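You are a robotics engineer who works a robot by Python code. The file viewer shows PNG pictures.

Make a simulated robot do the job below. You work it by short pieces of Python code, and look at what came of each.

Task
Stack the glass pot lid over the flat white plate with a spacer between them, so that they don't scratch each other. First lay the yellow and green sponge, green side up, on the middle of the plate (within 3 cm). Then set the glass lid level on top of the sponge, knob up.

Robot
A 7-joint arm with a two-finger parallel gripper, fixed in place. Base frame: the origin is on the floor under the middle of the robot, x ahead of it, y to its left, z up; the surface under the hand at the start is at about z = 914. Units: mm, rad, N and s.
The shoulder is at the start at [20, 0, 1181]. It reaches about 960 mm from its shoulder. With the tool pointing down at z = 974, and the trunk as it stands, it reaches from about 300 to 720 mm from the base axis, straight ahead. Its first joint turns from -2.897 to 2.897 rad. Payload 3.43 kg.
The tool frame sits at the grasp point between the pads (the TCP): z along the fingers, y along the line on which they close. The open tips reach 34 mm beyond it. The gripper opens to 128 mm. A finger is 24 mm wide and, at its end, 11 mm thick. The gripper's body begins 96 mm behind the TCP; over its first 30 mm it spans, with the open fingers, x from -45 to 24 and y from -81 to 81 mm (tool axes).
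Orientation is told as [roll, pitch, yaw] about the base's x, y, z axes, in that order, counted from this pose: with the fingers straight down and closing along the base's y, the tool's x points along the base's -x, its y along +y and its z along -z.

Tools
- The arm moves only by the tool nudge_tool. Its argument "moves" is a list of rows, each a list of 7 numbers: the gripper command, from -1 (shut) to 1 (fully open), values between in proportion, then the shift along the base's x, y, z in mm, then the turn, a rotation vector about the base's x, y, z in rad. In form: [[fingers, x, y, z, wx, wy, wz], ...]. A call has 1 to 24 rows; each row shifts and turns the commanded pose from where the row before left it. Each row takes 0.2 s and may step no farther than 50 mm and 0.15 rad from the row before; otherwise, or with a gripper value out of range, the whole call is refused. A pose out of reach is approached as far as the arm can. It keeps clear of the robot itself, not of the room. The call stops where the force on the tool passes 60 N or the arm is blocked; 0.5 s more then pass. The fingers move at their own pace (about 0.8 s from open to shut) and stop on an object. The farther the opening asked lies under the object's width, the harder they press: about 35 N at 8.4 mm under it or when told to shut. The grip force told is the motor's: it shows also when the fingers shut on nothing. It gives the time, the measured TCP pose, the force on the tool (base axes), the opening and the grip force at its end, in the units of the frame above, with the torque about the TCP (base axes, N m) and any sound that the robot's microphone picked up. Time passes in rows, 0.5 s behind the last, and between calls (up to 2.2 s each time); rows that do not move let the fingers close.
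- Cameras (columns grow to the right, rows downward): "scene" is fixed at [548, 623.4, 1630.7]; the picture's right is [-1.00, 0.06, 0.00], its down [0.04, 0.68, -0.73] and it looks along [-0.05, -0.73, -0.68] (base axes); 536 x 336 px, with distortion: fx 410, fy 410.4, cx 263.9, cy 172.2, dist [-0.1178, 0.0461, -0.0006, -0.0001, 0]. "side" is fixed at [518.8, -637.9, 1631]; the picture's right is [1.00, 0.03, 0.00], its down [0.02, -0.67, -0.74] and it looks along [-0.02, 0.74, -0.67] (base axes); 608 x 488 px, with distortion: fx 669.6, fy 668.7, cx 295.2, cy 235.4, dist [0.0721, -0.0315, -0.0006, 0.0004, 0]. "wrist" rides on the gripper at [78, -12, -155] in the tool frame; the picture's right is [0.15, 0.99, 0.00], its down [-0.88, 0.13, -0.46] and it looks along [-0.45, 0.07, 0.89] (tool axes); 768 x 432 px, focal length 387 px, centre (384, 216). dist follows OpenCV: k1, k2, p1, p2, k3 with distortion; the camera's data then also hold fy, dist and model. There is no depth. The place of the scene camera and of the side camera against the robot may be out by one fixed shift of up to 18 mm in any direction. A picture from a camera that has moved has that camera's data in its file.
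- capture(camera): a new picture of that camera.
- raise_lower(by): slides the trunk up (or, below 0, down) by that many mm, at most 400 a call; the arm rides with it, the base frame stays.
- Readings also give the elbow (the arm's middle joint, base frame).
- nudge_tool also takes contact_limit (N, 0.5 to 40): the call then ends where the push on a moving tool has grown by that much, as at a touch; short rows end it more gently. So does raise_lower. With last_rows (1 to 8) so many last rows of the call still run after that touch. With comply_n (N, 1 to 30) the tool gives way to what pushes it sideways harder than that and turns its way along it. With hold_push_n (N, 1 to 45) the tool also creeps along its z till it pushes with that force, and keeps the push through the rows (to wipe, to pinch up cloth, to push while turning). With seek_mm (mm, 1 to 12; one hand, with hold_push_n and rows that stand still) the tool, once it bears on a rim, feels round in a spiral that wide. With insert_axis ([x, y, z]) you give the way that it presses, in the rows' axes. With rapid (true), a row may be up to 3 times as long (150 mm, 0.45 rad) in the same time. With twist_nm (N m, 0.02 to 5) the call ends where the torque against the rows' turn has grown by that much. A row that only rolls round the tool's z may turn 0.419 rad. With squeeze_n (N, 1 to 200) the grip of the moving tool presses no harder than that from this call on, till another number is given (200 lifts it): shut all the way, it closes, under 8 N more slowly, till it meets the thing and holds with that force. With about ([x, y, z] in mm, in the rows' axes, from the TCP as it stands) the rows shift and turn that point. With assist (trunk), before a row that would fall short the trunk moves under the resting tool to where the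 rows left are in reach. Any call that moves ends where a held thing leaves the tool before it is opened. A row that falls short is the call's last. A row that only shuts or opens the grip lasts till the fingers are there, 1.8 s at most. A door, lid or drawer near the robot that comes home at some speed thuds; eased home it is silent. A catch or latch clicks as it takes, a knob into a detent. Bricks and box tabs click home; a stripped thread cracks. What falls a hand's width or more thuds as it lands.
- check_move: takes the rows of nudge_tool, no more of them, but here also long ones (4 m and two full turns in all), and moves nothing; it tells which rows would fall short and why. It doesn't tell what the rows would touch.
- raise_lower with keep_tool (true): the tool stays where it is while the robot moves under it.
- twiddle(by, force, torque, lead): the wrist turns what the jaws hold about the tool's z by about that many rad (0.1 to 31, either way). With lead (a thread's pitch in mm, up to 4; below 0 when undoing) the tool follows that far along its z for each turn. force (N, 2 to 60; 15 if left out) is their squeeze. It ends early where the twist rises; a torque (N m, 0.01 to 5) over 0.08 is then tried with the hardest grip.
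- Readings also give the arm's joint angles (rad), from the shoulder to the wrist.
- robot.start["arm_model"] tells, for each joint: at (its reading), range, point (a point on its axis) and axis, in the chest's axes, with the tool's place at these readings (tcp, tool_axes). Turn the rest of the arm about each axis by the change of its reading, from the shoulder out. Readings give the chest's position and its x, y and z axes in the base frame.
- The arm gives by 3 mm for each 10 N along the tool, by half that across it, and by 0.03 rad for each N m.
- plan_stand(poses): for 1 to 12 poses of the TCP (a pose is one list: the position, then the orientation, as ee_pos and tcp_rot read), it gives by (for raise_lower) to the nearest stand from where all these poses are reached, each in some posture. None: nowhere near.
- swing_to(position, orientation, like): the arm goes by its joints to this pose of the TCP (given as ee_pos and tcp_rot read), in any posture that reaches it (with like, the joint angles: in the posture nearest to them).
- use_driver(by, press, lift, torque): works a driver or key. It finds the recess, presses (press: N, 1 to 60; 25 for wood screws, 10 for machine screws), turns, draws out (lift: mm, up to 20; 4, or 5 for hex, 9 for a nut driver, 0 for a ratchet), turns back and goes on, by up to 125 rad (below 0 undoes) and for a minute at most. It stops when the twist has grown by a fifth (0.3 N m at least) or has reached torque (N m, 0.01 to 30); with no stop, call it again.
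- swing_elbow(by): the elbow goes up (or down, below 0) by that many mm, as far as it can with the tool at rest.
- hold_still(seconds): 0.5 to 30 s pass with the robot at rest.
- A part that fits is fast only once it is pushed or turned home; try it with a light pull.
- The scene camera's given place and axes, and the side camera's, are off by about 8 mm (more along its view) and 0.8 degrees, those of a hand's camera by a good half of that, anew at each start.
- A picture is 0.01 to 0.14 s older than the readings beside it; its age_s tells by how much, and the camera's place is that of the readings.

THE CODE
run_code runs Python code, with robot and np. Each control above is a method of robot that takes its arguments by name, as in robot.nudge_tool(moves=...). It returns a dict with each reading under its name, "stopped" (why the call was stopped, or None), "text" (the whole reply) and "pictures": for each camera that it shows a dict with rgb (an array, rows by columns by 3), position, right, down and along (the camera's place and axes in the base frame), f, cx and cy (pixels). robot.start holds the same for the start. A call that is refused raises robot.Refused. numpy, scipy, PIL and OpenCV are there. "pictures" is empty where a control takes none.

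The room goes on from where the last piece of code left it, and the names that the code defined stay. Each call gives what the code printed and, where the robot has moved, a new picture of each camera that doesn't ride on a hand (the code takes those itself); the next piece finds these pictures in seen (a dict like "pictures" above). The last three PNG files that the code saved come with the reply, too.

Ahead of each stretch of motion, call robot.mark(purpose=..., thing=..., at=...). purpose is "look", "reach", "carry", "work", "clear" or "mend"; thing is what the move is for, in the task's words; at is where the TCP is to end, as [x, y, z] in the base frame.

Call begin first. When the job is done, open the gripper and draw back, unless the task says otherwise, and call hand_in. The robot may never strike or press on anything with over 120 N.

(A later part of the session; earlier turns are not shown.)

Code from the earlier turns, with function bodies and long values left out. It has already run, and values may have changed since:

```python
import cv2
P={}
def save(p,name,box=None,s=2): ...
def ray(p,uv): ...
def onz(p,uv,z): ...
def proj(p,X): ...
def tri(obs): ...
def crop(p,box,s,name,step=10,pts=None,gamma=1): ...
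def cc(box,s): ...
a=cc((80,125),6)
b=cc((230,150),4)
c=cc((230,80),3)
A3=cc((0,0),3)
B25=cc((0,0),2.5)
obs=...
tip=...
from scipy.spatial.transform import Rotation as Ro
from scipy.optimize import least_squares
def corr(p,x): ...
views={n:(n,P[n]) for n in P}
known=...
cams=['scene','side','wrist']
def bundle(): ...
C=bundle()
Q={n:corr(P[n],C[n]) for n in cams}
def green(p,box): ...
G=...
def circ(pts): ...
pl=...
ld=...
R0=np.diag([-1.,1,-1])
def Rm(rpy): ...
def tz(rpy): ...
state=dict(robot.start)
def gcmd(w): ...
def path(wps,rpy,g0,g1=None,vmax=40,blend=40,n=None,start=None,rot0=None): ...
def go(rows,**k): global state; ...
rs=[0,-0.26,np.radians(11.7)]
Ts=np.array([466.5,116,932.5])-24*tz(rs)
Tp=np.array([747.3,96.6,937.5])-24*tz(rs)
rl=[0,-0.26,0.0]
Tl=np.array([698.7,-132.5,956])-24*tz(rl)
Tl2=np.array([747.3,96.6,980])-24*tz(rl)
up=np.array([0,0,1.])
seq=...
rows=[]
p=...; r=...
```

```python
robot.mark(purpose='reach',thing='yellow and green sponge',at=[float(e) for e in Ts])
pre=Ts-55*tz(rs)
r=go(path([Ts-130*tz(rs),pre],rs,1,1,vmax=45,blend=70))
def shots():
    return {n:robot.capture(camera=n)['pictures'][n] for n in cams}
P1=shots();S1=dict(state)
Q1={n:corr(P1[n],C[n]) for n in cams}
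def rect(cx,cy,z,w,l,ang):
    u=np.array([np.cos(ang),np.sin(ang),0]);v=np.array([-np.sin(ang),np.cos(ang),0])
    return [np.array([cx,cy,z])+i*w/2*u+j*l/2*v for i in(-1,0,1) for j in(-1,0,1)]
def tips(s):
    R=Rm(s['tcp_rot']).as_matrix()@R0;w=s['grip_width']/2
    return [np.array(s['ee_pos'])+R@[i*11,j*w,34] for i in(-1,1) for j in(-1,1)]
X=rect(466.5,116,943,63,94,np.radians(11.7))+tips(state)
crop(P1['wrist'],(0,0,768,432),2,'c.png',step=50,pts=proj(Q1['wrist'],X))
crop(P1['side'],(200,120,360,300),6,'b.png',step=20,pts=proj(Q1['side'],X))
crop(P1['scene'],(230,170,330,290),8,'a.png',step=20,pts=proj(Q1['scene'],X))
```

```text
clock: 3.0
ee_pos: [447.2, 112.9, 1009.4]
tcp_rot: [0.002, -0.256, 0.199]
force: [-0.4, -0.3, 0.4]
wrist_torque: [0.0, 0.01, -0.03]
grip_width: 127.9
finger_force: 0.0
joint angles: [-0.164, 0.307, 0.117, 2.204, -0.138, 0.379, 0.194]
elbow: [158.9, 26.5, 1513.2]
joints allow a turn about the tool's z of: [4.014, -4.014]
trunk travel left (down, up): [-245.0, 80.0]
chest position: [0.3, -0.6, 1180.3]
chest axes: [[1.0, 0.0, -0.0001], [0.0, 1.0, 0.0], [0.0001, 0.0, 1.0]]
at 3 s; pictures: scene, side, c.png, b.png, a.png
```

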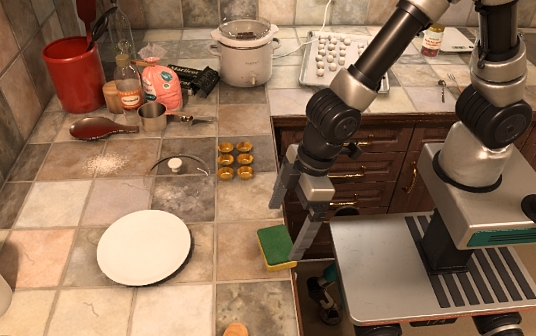

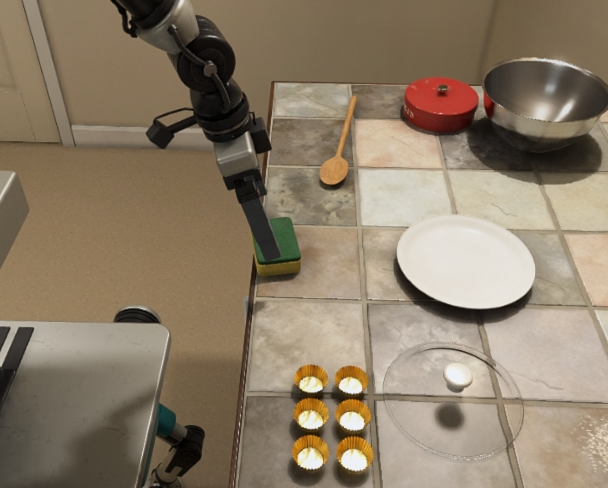

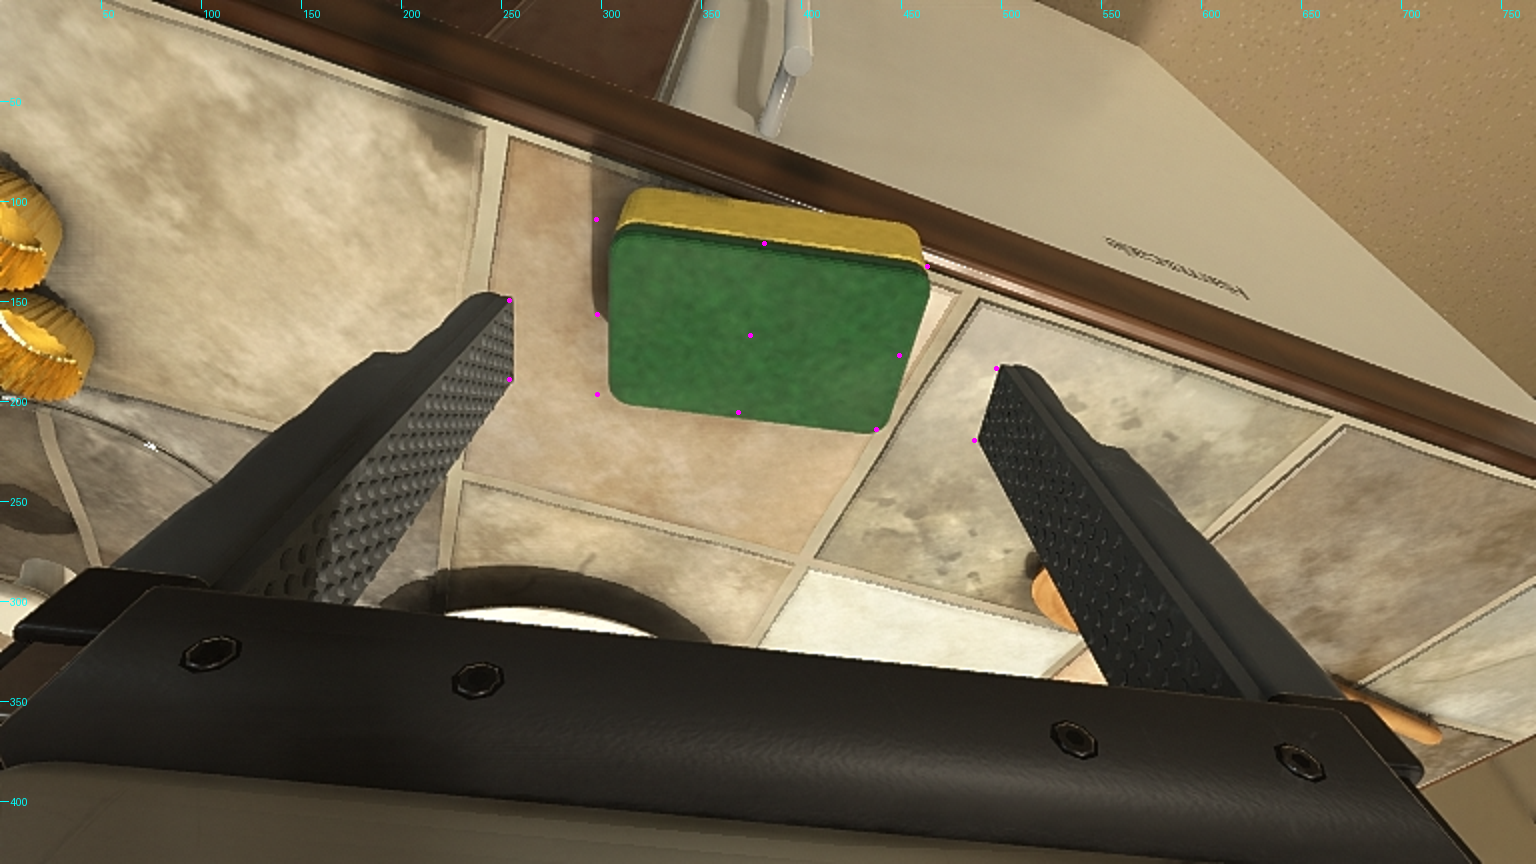

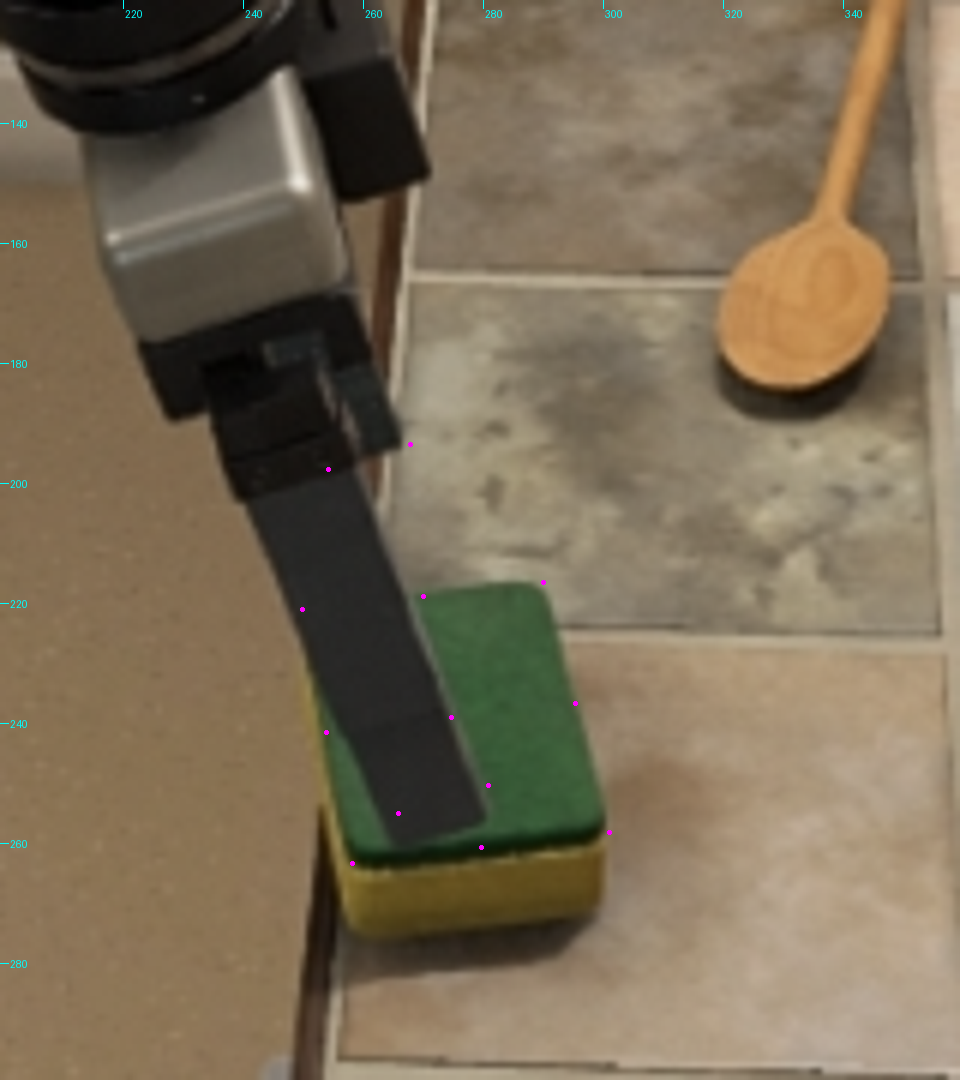

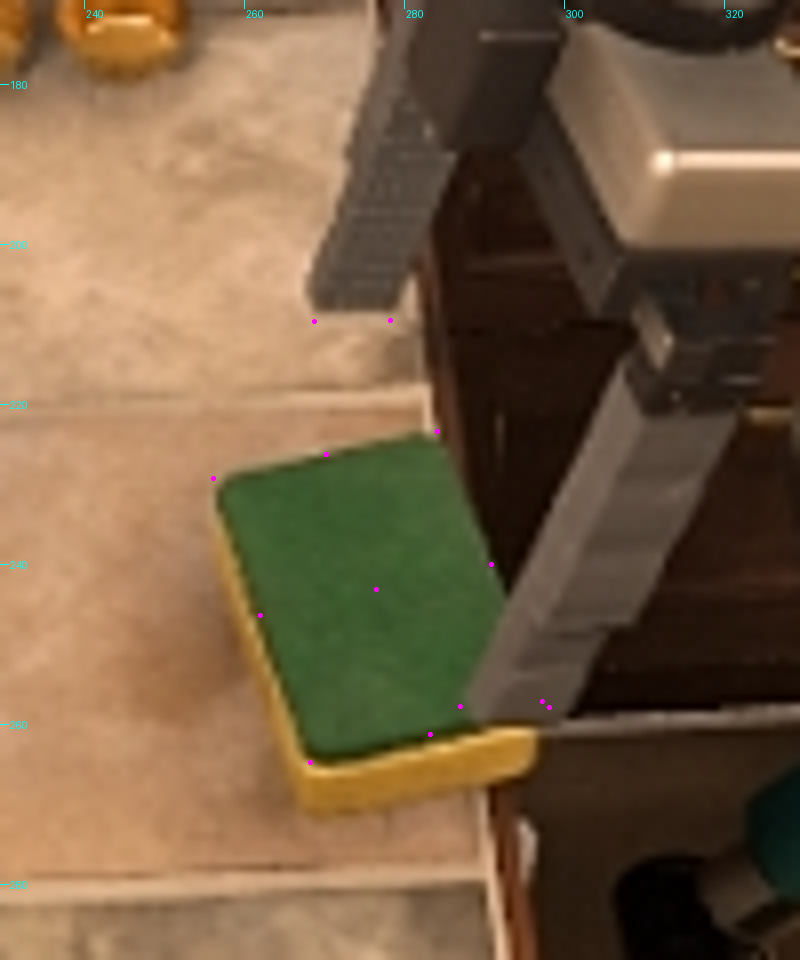

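```python
c2=cc((0,0),2);b6=cc((200,120),6);a8=cc((230,170),8)
views['w1']=('wrist',P1['wrist'])
obs['B']['w1']=c2(455,472);obs['C']['w1']=c2(803,561)
obs['G']={'w1':c2(497,131),'wrist':c(887,182)}
def tp(s,v): return np.array(s['ee_pos'])+Rm(s['tcp_rot']).as_matrix()@R0@np.array(v,float)
known+=[('scene',tp(S1,[0,-64,34]),a8(353,310)),('side',tp(S1,[-12,64,34]),b6(404,446)),('side',tp(S1,[0,-75,34]),b6(441,834))]
C=bundle()
Q={n:corr(P[n],C[n]) for n in cams};Q['w1']=corr(P1['wrist'],C['wrist'])
G['w1']=green(P1['wrist'],(290,90,480,230))
for z in [940,943,946]:
    for n in Q:
        pts=np.array([onz(Q[n],uv,z)[:2] for uv in G[n]],np.float32)
        print(z,n,[np.round(e,1) for e in cv2.minAreaRect(pts)])
for z in [930,933,936]:
    for n in pl: print('plate',z,n,circ([onz(Q[n],uv,z) for uv in pl[n]]))
```

```text
cost 11.33139510096286 n 91 z 909.8317250476557 max 1.5272857634113481
scene [ 10.7   7.4 -15.4] [ 0.1  0.7 -0.2]
side [-5.9 -9.3 11.2] [-0.1  0.4 -0.2]
wrist [ 4.2 -0.4 -2.9] [-0.1  0.5  0.1]
B [600.4  26.6 909.7]
C [600.1 186.6 910. ]
D [600.2 345.8 909.8]
E [ 600.6 -295.   909.8]
A [ 600.8 -134.6  909.9]
F [ 759.9 -134.1  909.9]
knob [ 701.2 -131.   957.7]
G [446.3  26.8 909.7]
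940 scene [array([466.8, 119.1]), array([61.4, 91.8]), np.float64(12.6)]
940 side [array([467.3, 120.1]), array([63.5, 96.9]), np.float64(11.6)]
940 wrist [array([468.6, 119.6]), array([64.5, 95.3]), np.float64(11.7)]
940 w1 [array([469.2, 120.4]), array([66.8, 94.6]), np.float64(11.8)]
943 scene [array([467.1, 121.3]), array([61.2, 91.4]), np.float64(12.6)]
943 side [array([467.5, 116.9]), array([63.2, 96.4]), np.float64(11.6)]
943 wrist [array([467.7, 117.6]), array([64. , 94.7]), np.float64(11.7)]
943 w1 [array([467.2, 119.8]), array([65.8, 93.2]), np.float64(11.8)]
946 scene [array([467.5, 123.6]), array([60.9, 91. ]), np.float64(12.6)]
946 side [array([467.7, 113.6]), array([62.9, 96. ]), np.float64(11.6)]
946 wrist [array([466.8, 115.6]), array([63.6, 94. ]), np.float64(11.7)]
946 w1 [array([465.1, 119.2]), array([64.8, 91.8]), np.float64(11.8)]
plate 930 scene [749.8  98.8  99.3   1.1]
plate 930 side [751.2  99.7 100.6   0.4]
plate 933 scene [748.9 101.1  98.9   1.1]
plate 933 side [750.2  96.6 100.1   0.4]
plate 936 scene [748.  103.4  98.5   1.1]
plate 936 side [749.1  93.5  99.7   0.4]
at 3 s; pictures: none, as the robot has not moved
```

```python
Ts=np.array([468,119.5,932])-24*tz(rs)
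robot.mark(purpose='reach',thing='yellow and green sponge',at=[float(e) for e in Ts])
rows=path([Ts],rs,1,gcmd(118),n=5)+[[gcmd(112),0,0,0,0,0,0]]+[[-1,0,0,0,0,0,0]]
r=go(rows,squeeze_n=8)
P2=shots();S2=dict(state)
crop(P2['wrist'],(0,0,768,432),2,'c.png',step=50)
crop(P2['side'],(200,140,360,320),6,'b.png',step=20)
crop(P2['scene'],(230,180,330,300),8,'a.png',step=20)
```

```text
clock: 7.4
ee_pos: [463.3, 117.8, 953.8]
tcp_rot: [0.001, -0.264, 0.208]
force: [0.4, 0.7, 0.4]
mean force: [-0.16, 0.02, 0.11]
wrist_torque: [-0.03, 0.03, -0.02]
grip_width: 81.2
finger_force: 5.3
joint angles: [-0.213, 0.466, 0.065, 2.176, -0.183, 0.243, 0.23]
elbow: [209.3, 42.8, 1486.1]
joints allow a turn about the tool's z of: [4.014, -4.189]
trunk travel left (down, up): [-245.0, 80.0]
chest position: [0.2, -0.6, 1180.4]
chest axes: [[1.0, 0.0, 0.0], [0.0, 1.0, 0.0], [0.0, 0.0, 1.0]]
at 7 s; pictures: scene, side, c.png, b.png, a.png
```

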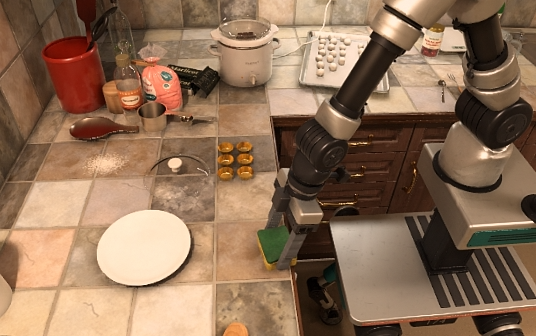

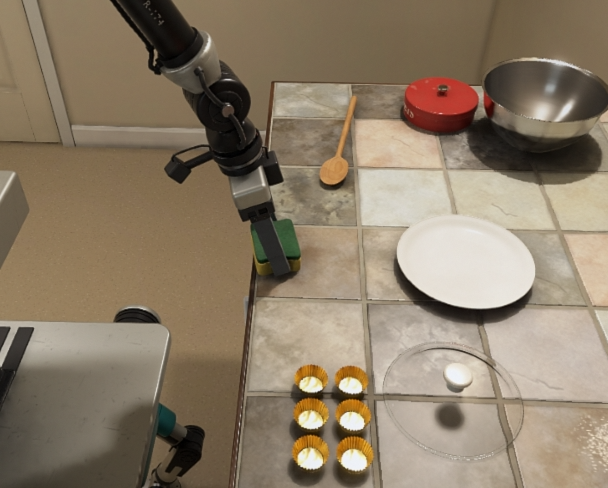

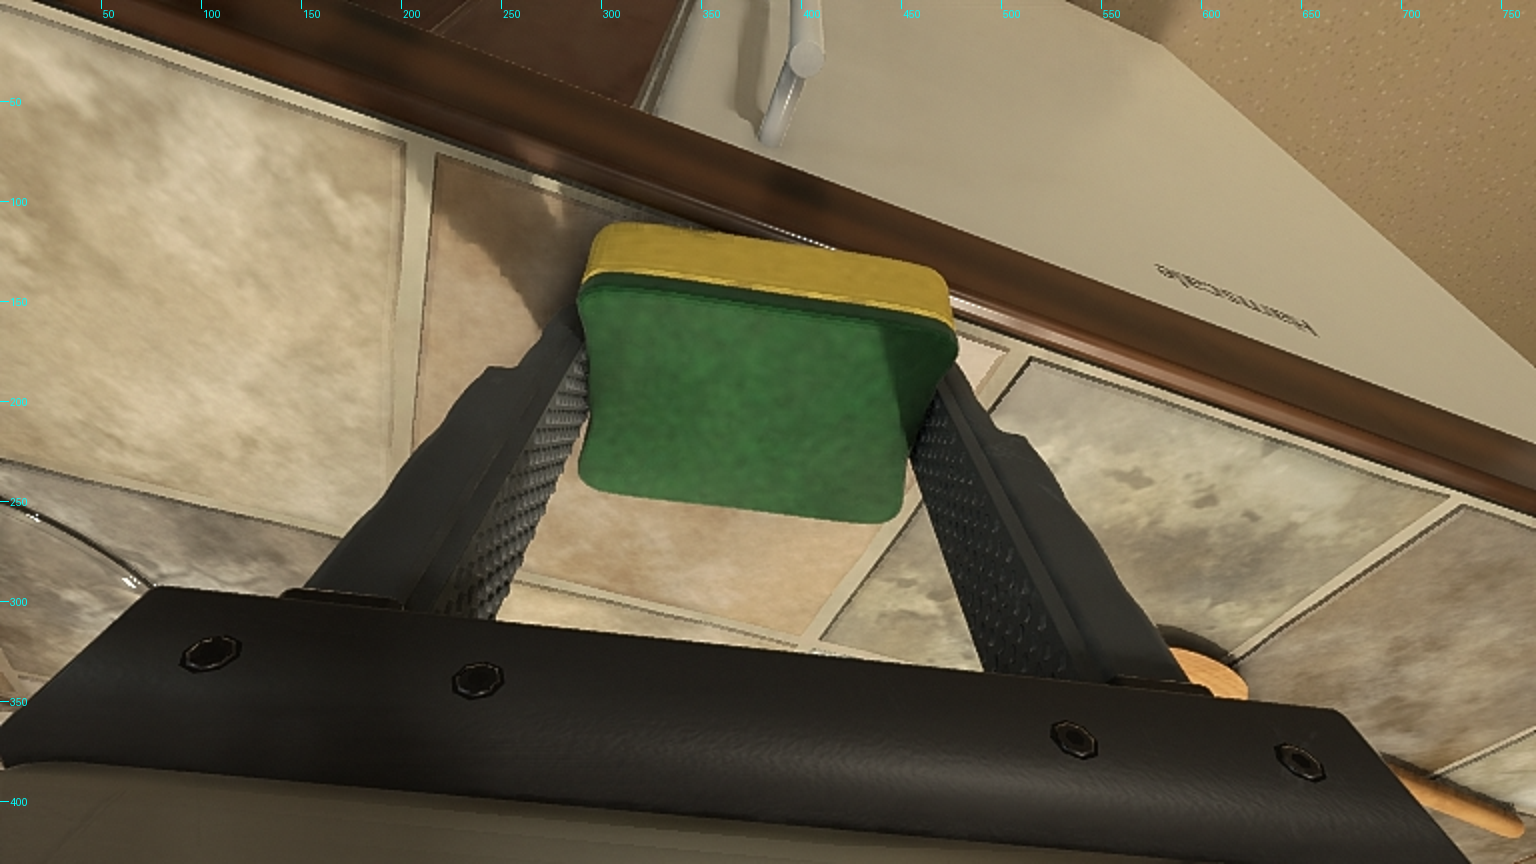

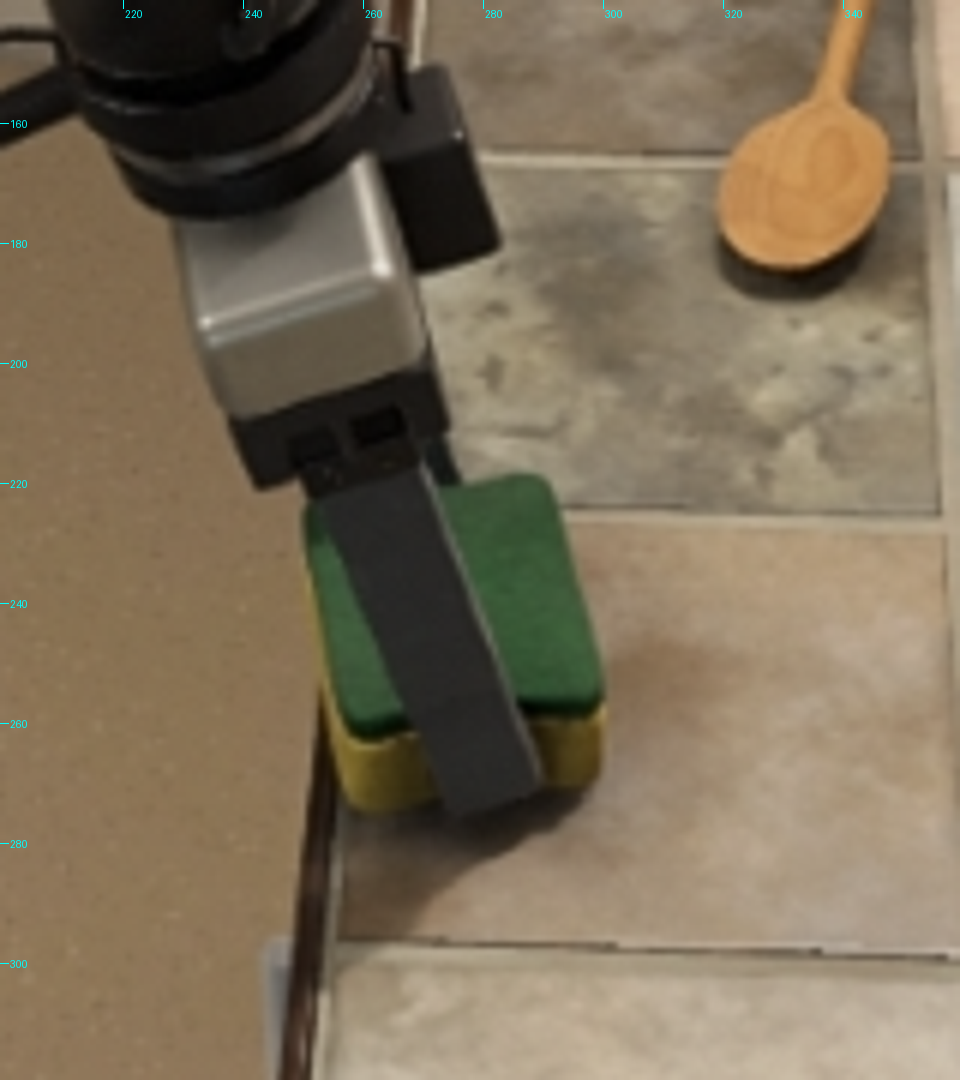

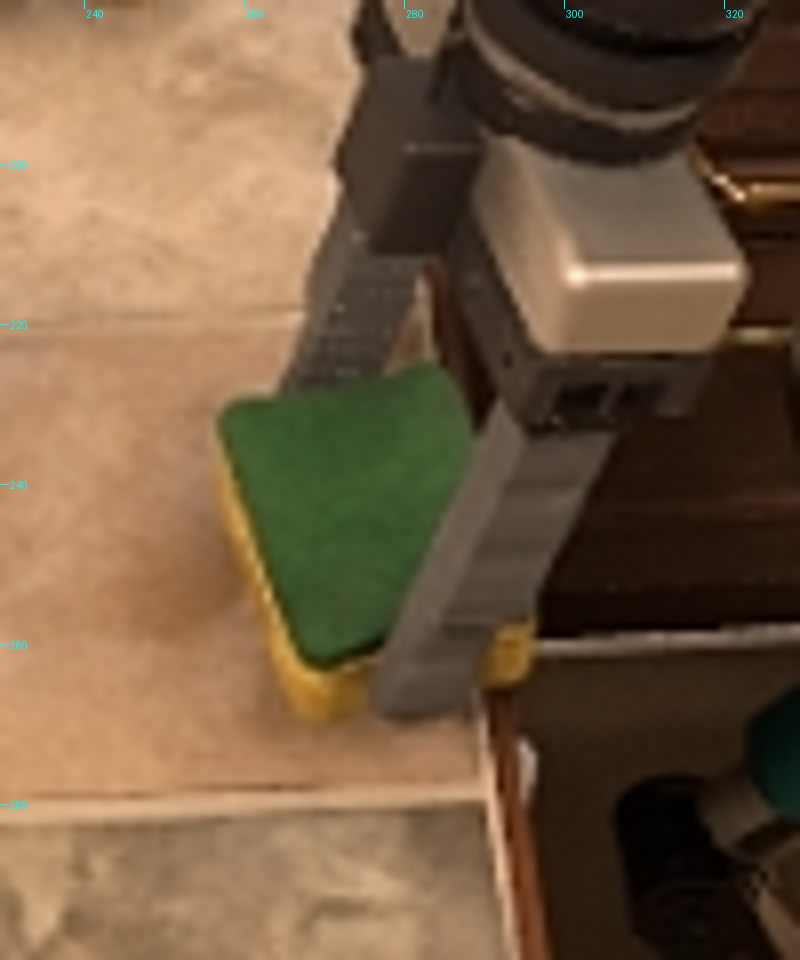

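```python
Tp=np.array([745.3,97.7,958.])
robot.mark(purpose='carry',thing='yellow and green sponge',at=[float(e) for e in Tp])
p=np.array(state['ee_pos'])
r=go(path([p+70*up,Tp+70*up,Tp+20*up],rs,-1,-1,vmax=40,blend=55))
P3=shots();S3=dict(state)
Q3={n:corr(P3[n],C[n]) for n in cams}
def ring(cx,cy,z,R,n=36): return [[cx+R*np.cos(t),cy+R*np.sin(t),z] for t in np.linspace(0,2*np.pi,n,endpoint=False)]
X=ring(750,99,930.5,100)
crop(P3['wrist'],(0,0,768,432),2,'c.png',step=50,pts=proj(Q3['wrist'],X))
crop(P3['side'],(380,160,560,330),6,'b.png',step=20,pts=proj(Q3['side'],X))
crop(P3['scene'],(85,180,205,300),8,'a.png',step=20,pts=proj(Q3['scene'],X))
```

```text
clock: 10.8
ee_pos: [743.7, 96.8, 979.5]
tcp_rot: [0.001, -0.264, 0.208]
force: [-0.2, 0.2, 0.7]
wrist_torque: [0.04, 0.0, -0.02]
grip_width: 79.4
finger_force: 5.2
joint angles: [-0.07, 1.054, 0.129, 0.93, -0.113, 0.901, -0.03]
elbow: [352.3, 27.7, 1325.8]
joints allow a turn about the tool's z of: [3.316, -3.316]
trunk travel left (down, up): [-245.0, 80.0]
chest position: [0.2, -0.6, 1180.4]
chest axes: [[1.0, 0.0, 0.0], [0.0, 1.0, 0.0], [0.0, 0.0, 1.0]]
at 11 s; pictures: scene, side, c.png, b.png, a.png
```

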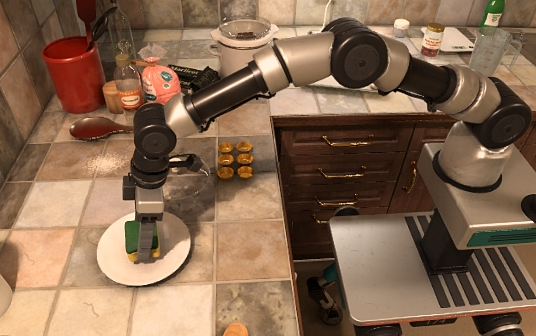

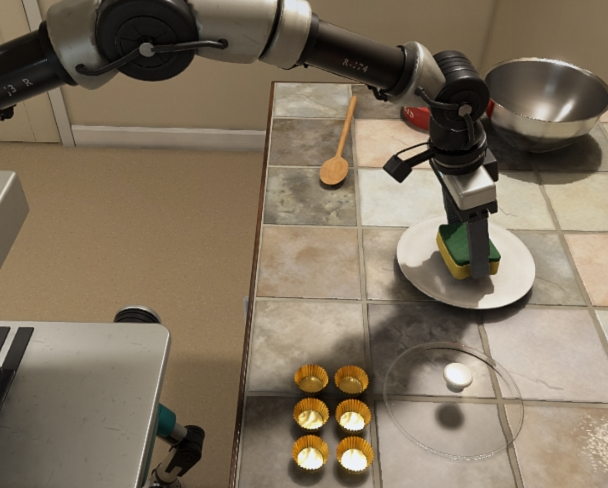

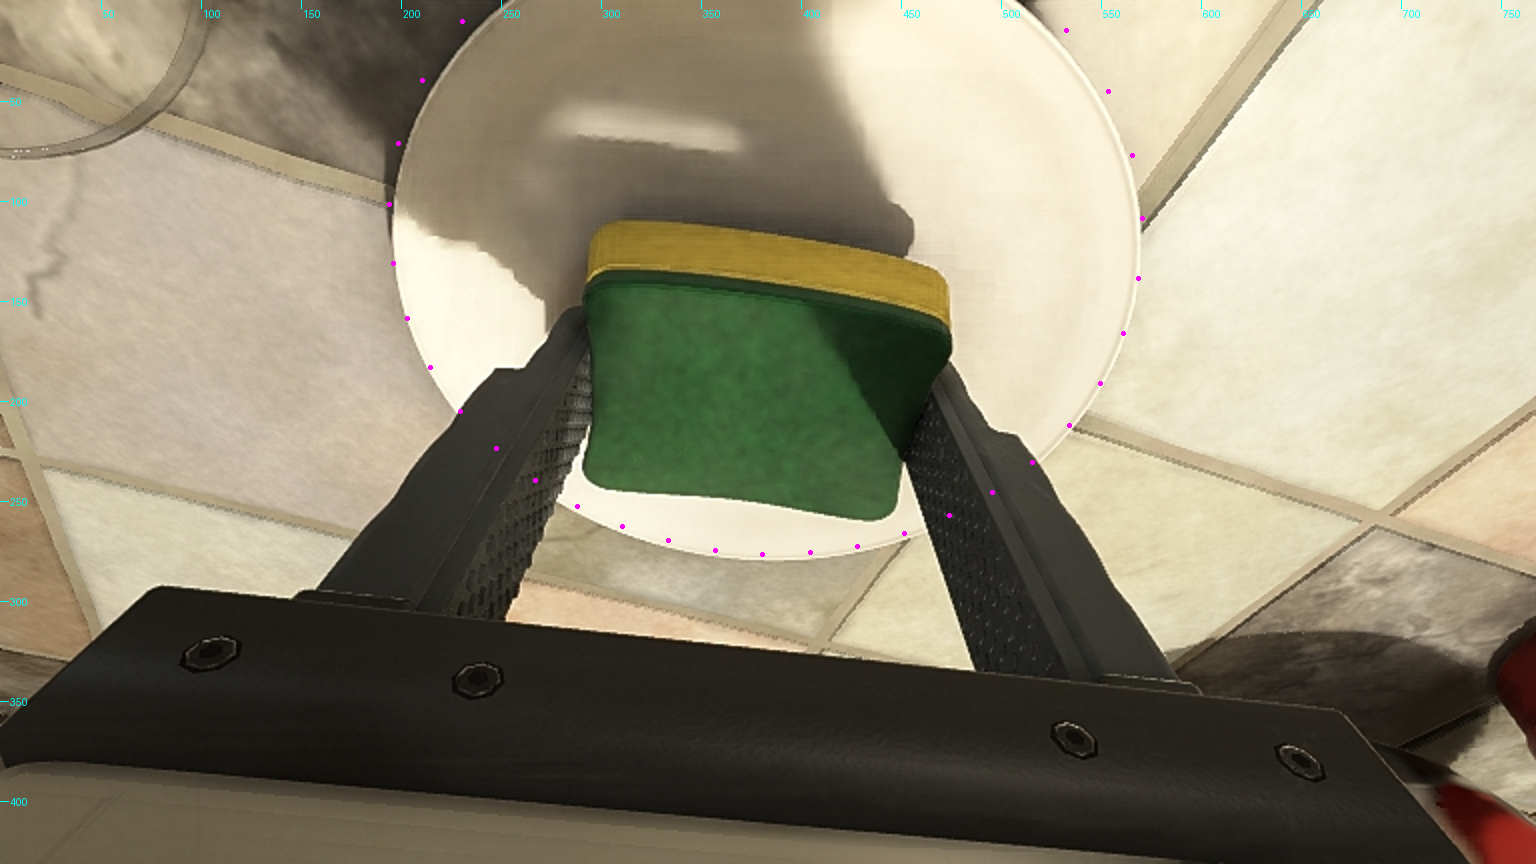

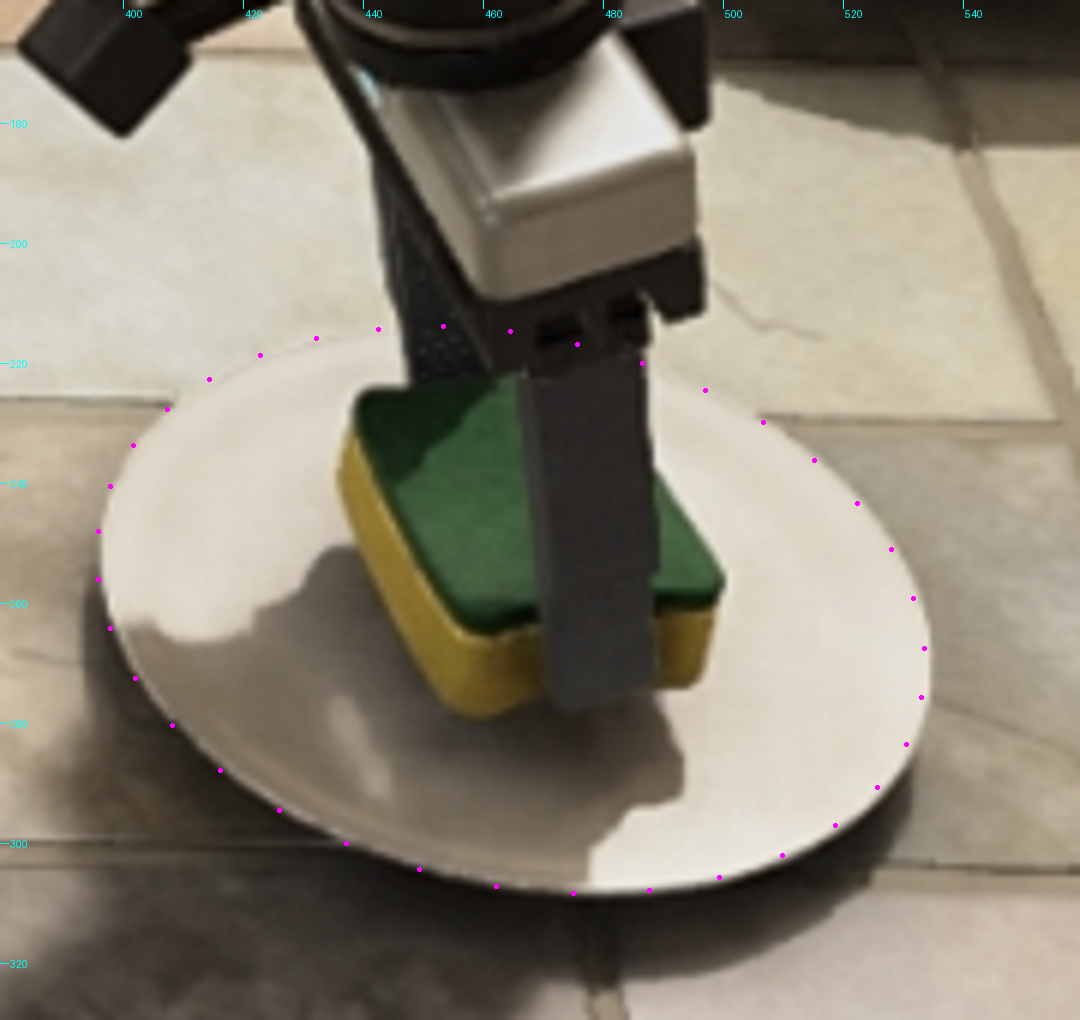

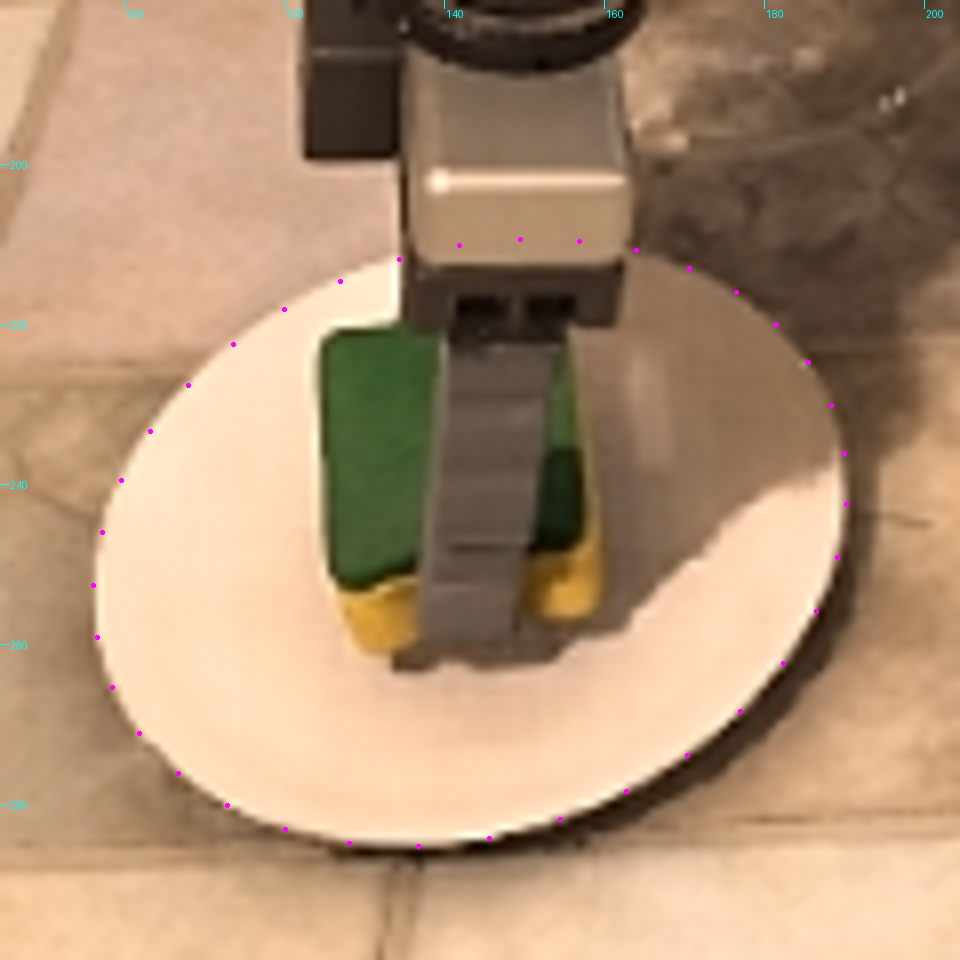

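```python
plw=[c2(*e) for e in [(502,0),(415,110),(393,230),(415,340),(560,504),(765,560),(905,540),(1070,428),(1141,250),(1110,110),(1020,0)]]
for z in [928,931,934]: print(z,circ([onz(Q3['wrist'],uv,z) for uv in plw]))
Tp=np.array([747.8,98,956.])
robot.mark(purpose='carry',thing='yellow and green sponge',at=[float(e) for e in Tp])
p=np.array(state['ee_pos']);d=Tp-p
rows=[[-1,d[0]/2,d[1]/2,-5,0,0,0]]*2+[[-1,0,0,-4,0,0,0]]+[[-1,0,0,(d[2]+14)/5,0,0,0]]*5
r=go([[float(e) for e in q] for q in rows],contact_limit=2.5)
P4=shots();S4=dict(state)
crop(P4['wrist'],(0,0,768,432),2,'c.png',step=50)
crop(P4['side'],(380,160,560,330),6,'b.png',step=20)
crop(P4['scene'],(85,180,205,300),8,'a.png',step=20)
```

```text
928 [754.6 100.5 101.8   0.4]
931 [752.6  99.9 100.1   0.3]
934 [750.5  99.3  98.5   0.3]
clock: 13.0
ee_pos: [747.9, 97.3, 960.1]
tcp_rot: [0.001, -0.264, 0.208]
force: [0.2, 0.6, 2.1]
wrist_torque: [-0.02, -0.02, -0.01]
grip_width: 79.5
finger_force: 5.9
joint angles: [-0.073, 1.098, 0.126, 0.902, -0.115, 0.883, -0.03]
elbow: [355.4, 27.8, 1314.1]
joints allow a turn about the tool's z of: [3.316, -3.316]
trunk travel left (down, up): [-245.0, 80.0]
chest position: [0.1, -0.6, 1180.3]
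chest axes: [[1.0, 0.0, 0.0001], [0.0, 1.0, 0.0], [-0.0001, 0.0, 1.0]]
stopped in row 8: the force on the tool changed by as much as was asked; the commanded pose now lies on the row's line, as far along as the tool got
at 13 s; pictures: scene, side, c.png, b.png, a.png
```

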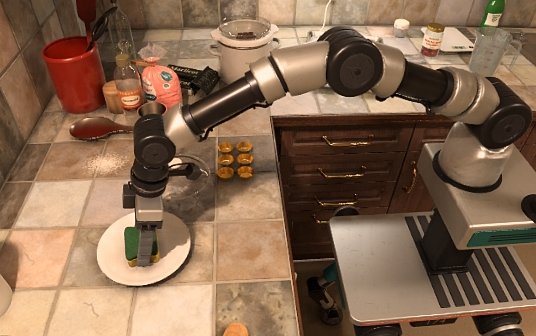

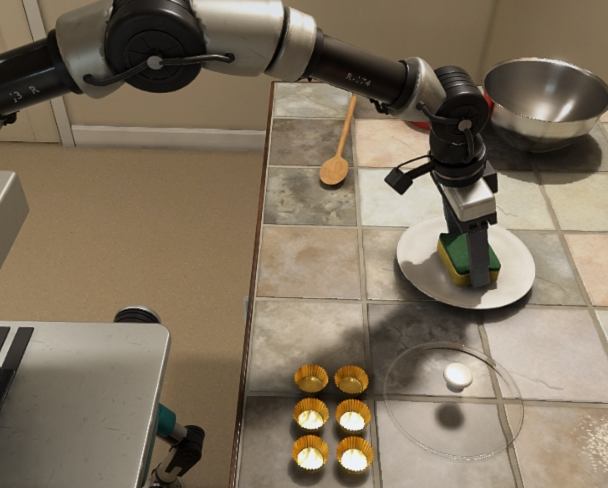

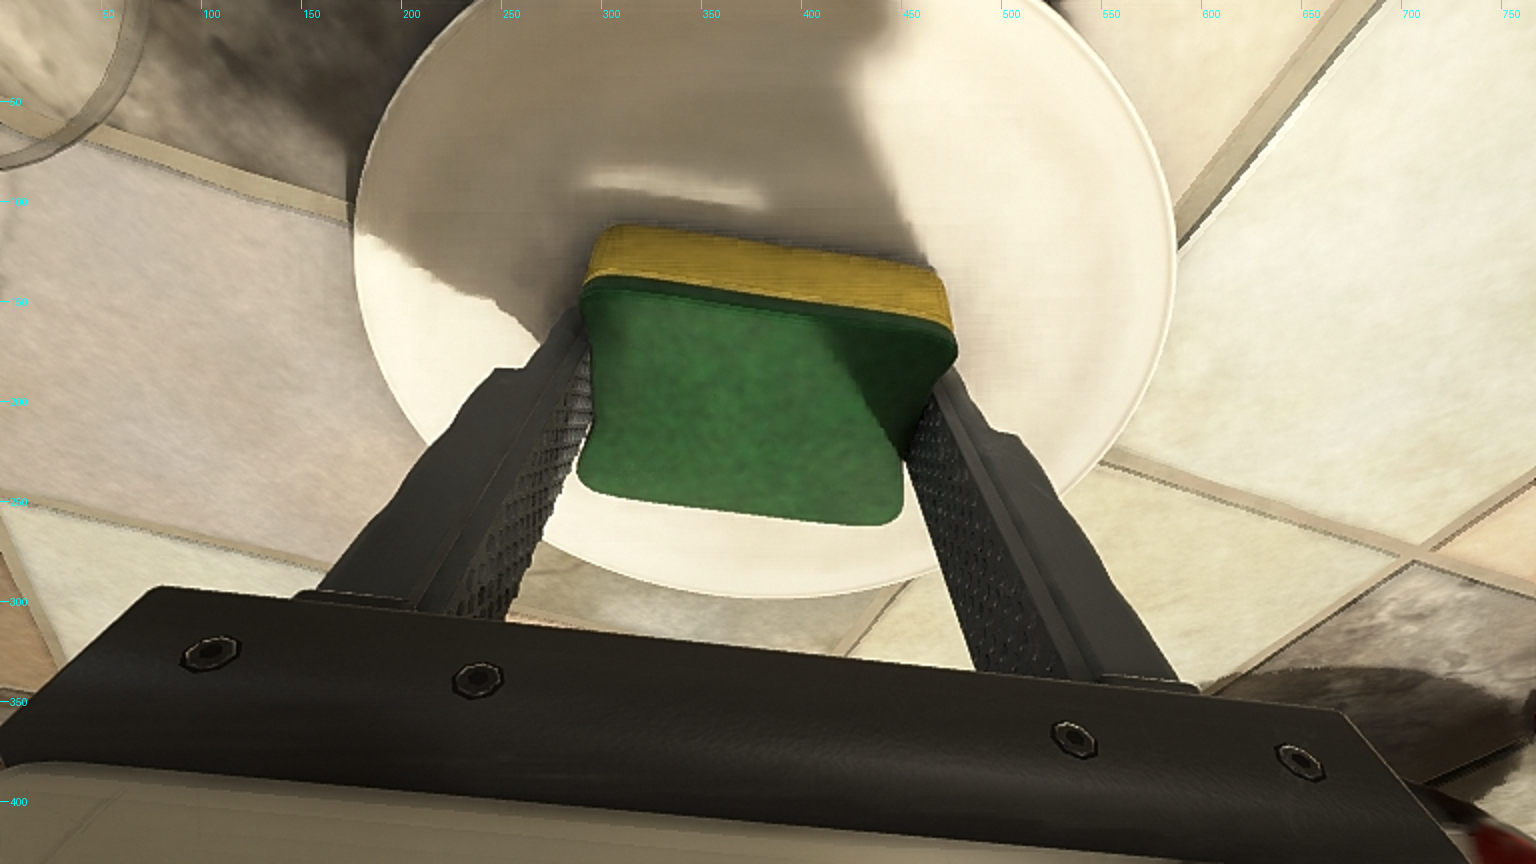

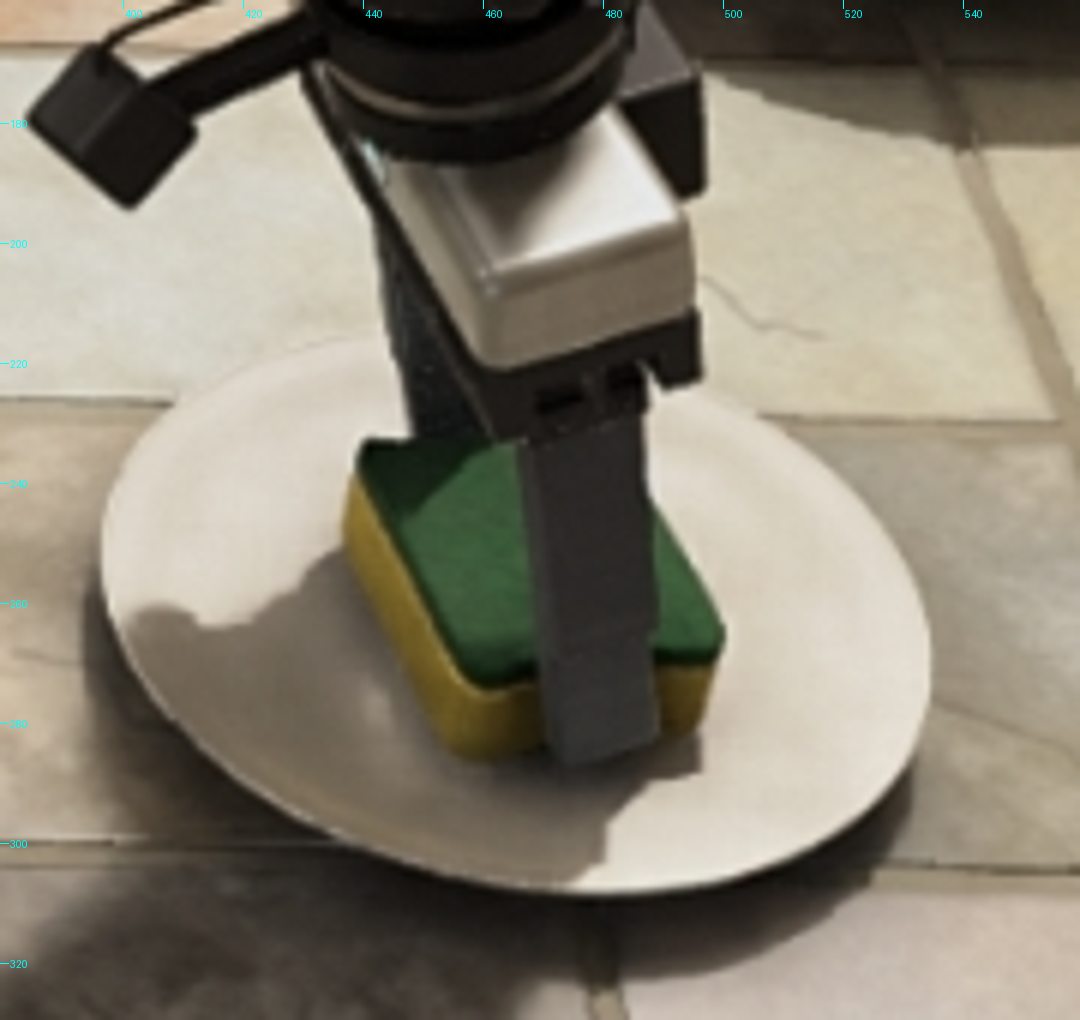

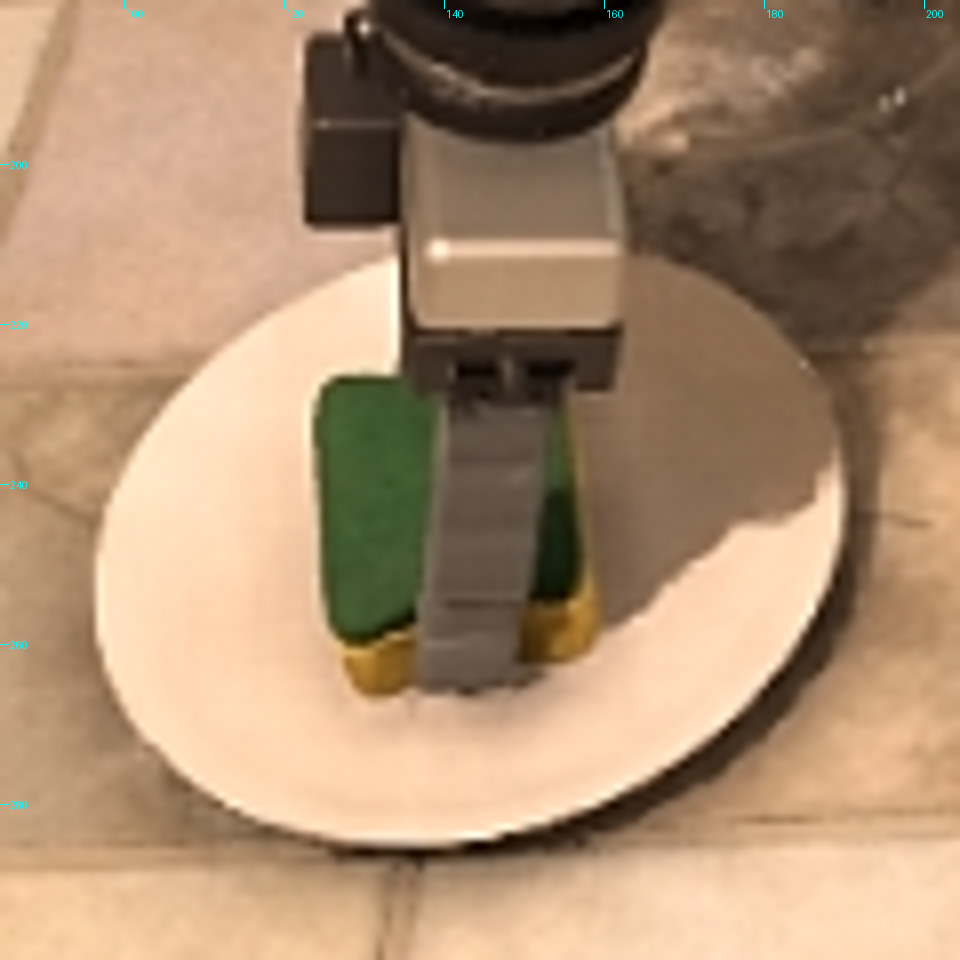

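```python
p=np.array(state['ee_pos'])
Tl=np.array([703,-131,955.])-24*tz(rs)
prel=Tl-35*tz(rs)
robot.mark(purpose='clear',thing='yellow and green sponge',at=[float(e) for e in p-50*tz(rs)])
g=gcmd(108)
rows=[[g,0,0,1.0,0,0,0],[g,0,0,1.0,0,0,0],[g,0,0,1.0,0,0,0]]+path([p-50*tz(rs)],None,g,g,n=4,start=p+3*up)
r=go(rows)
P5=shots();S5=dict(state)
assert r['stopped'] is None and r['grip_width']>102
p=np.array(state['ee_pos'])
robot.mark(purpose='reach',thing='glass pot lid',at=[float(e) for e in Tl])
r=go(path([p-35*tz(rs),prel-30*tz(rs),prel],rs,g,gcmd(70),vmax=42,blend=60))
P6=shots();S6=dict(state)
Q6={n:corr(P6[n],C[n]) for n in cams}
X=ring(703,-131,957.5,18,12)+ring(703,-131,912,85)
crop(P6['wrist'],(150,0,650,330),3,'c.png',step=50,pts=proj(Q6['wrist'],X))
crop(P6['side'],(370,190,560,470),4,'b.png',step=20)
crop(P5['wrist'],(0,0,768,432),2,'a.png',step=50)
```

```text
clock: 14.9
ee_pos: [734.2, 96.7, 1007.1]
tcp_rot: [0.001, -0.264, 0.208]
force: [0.5, 0.0, 0.5]
wrist_torque: [0.0, 0.0, -0.01]
grip_width: 107.5
finger_force: 0.1
joint angles: [-0.066, 0.984, 0.129, 0.983, -0.108, 0.916, -0.028]
elbow: [338.1, 30.3, 1351.3]
joints allow a turn about the tool's z of: [3.316, -3.316]
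trunk travel left (down, up): [-245.0, 80.0]
chest position: [0.2, -0.6, 1180.3]
chest axes: [[1.0, 0.0, 0.0], [0.0, 1.0, 0.0], [0.0, 0.0, 1.0]]
clock: 17.6
ee_pos: [687.8, -134.1, 1013.9]
tcp_rot: [-0.003, -0.261, 0.203]
force: [0.6, -0.8, 0.6]
wrist_torque: [0.0, -0.02, 0.03]
grip_width: 71.6
finger_force: 0.0
joint angles: [0.339, 0.871, 0.18, 1.192, -0.038, 0.852, -0.421]
elbow: [300.1, -93.5, 1386.1]
joints allow a turn about the tool's z of: [3.84, -2.967]
trunk travel left (down, up): [-245.0, 80.0]
chest position: [0.1, -0.8, 1180.4]
chest axes: [[1.0, 0.0, 0.0001], [0.0, 1.0, 0.0002], [-0.0001, -0.0002, 1.0]]
at 18 s; pictures: scene, side, c.png, b.png, a.png
```

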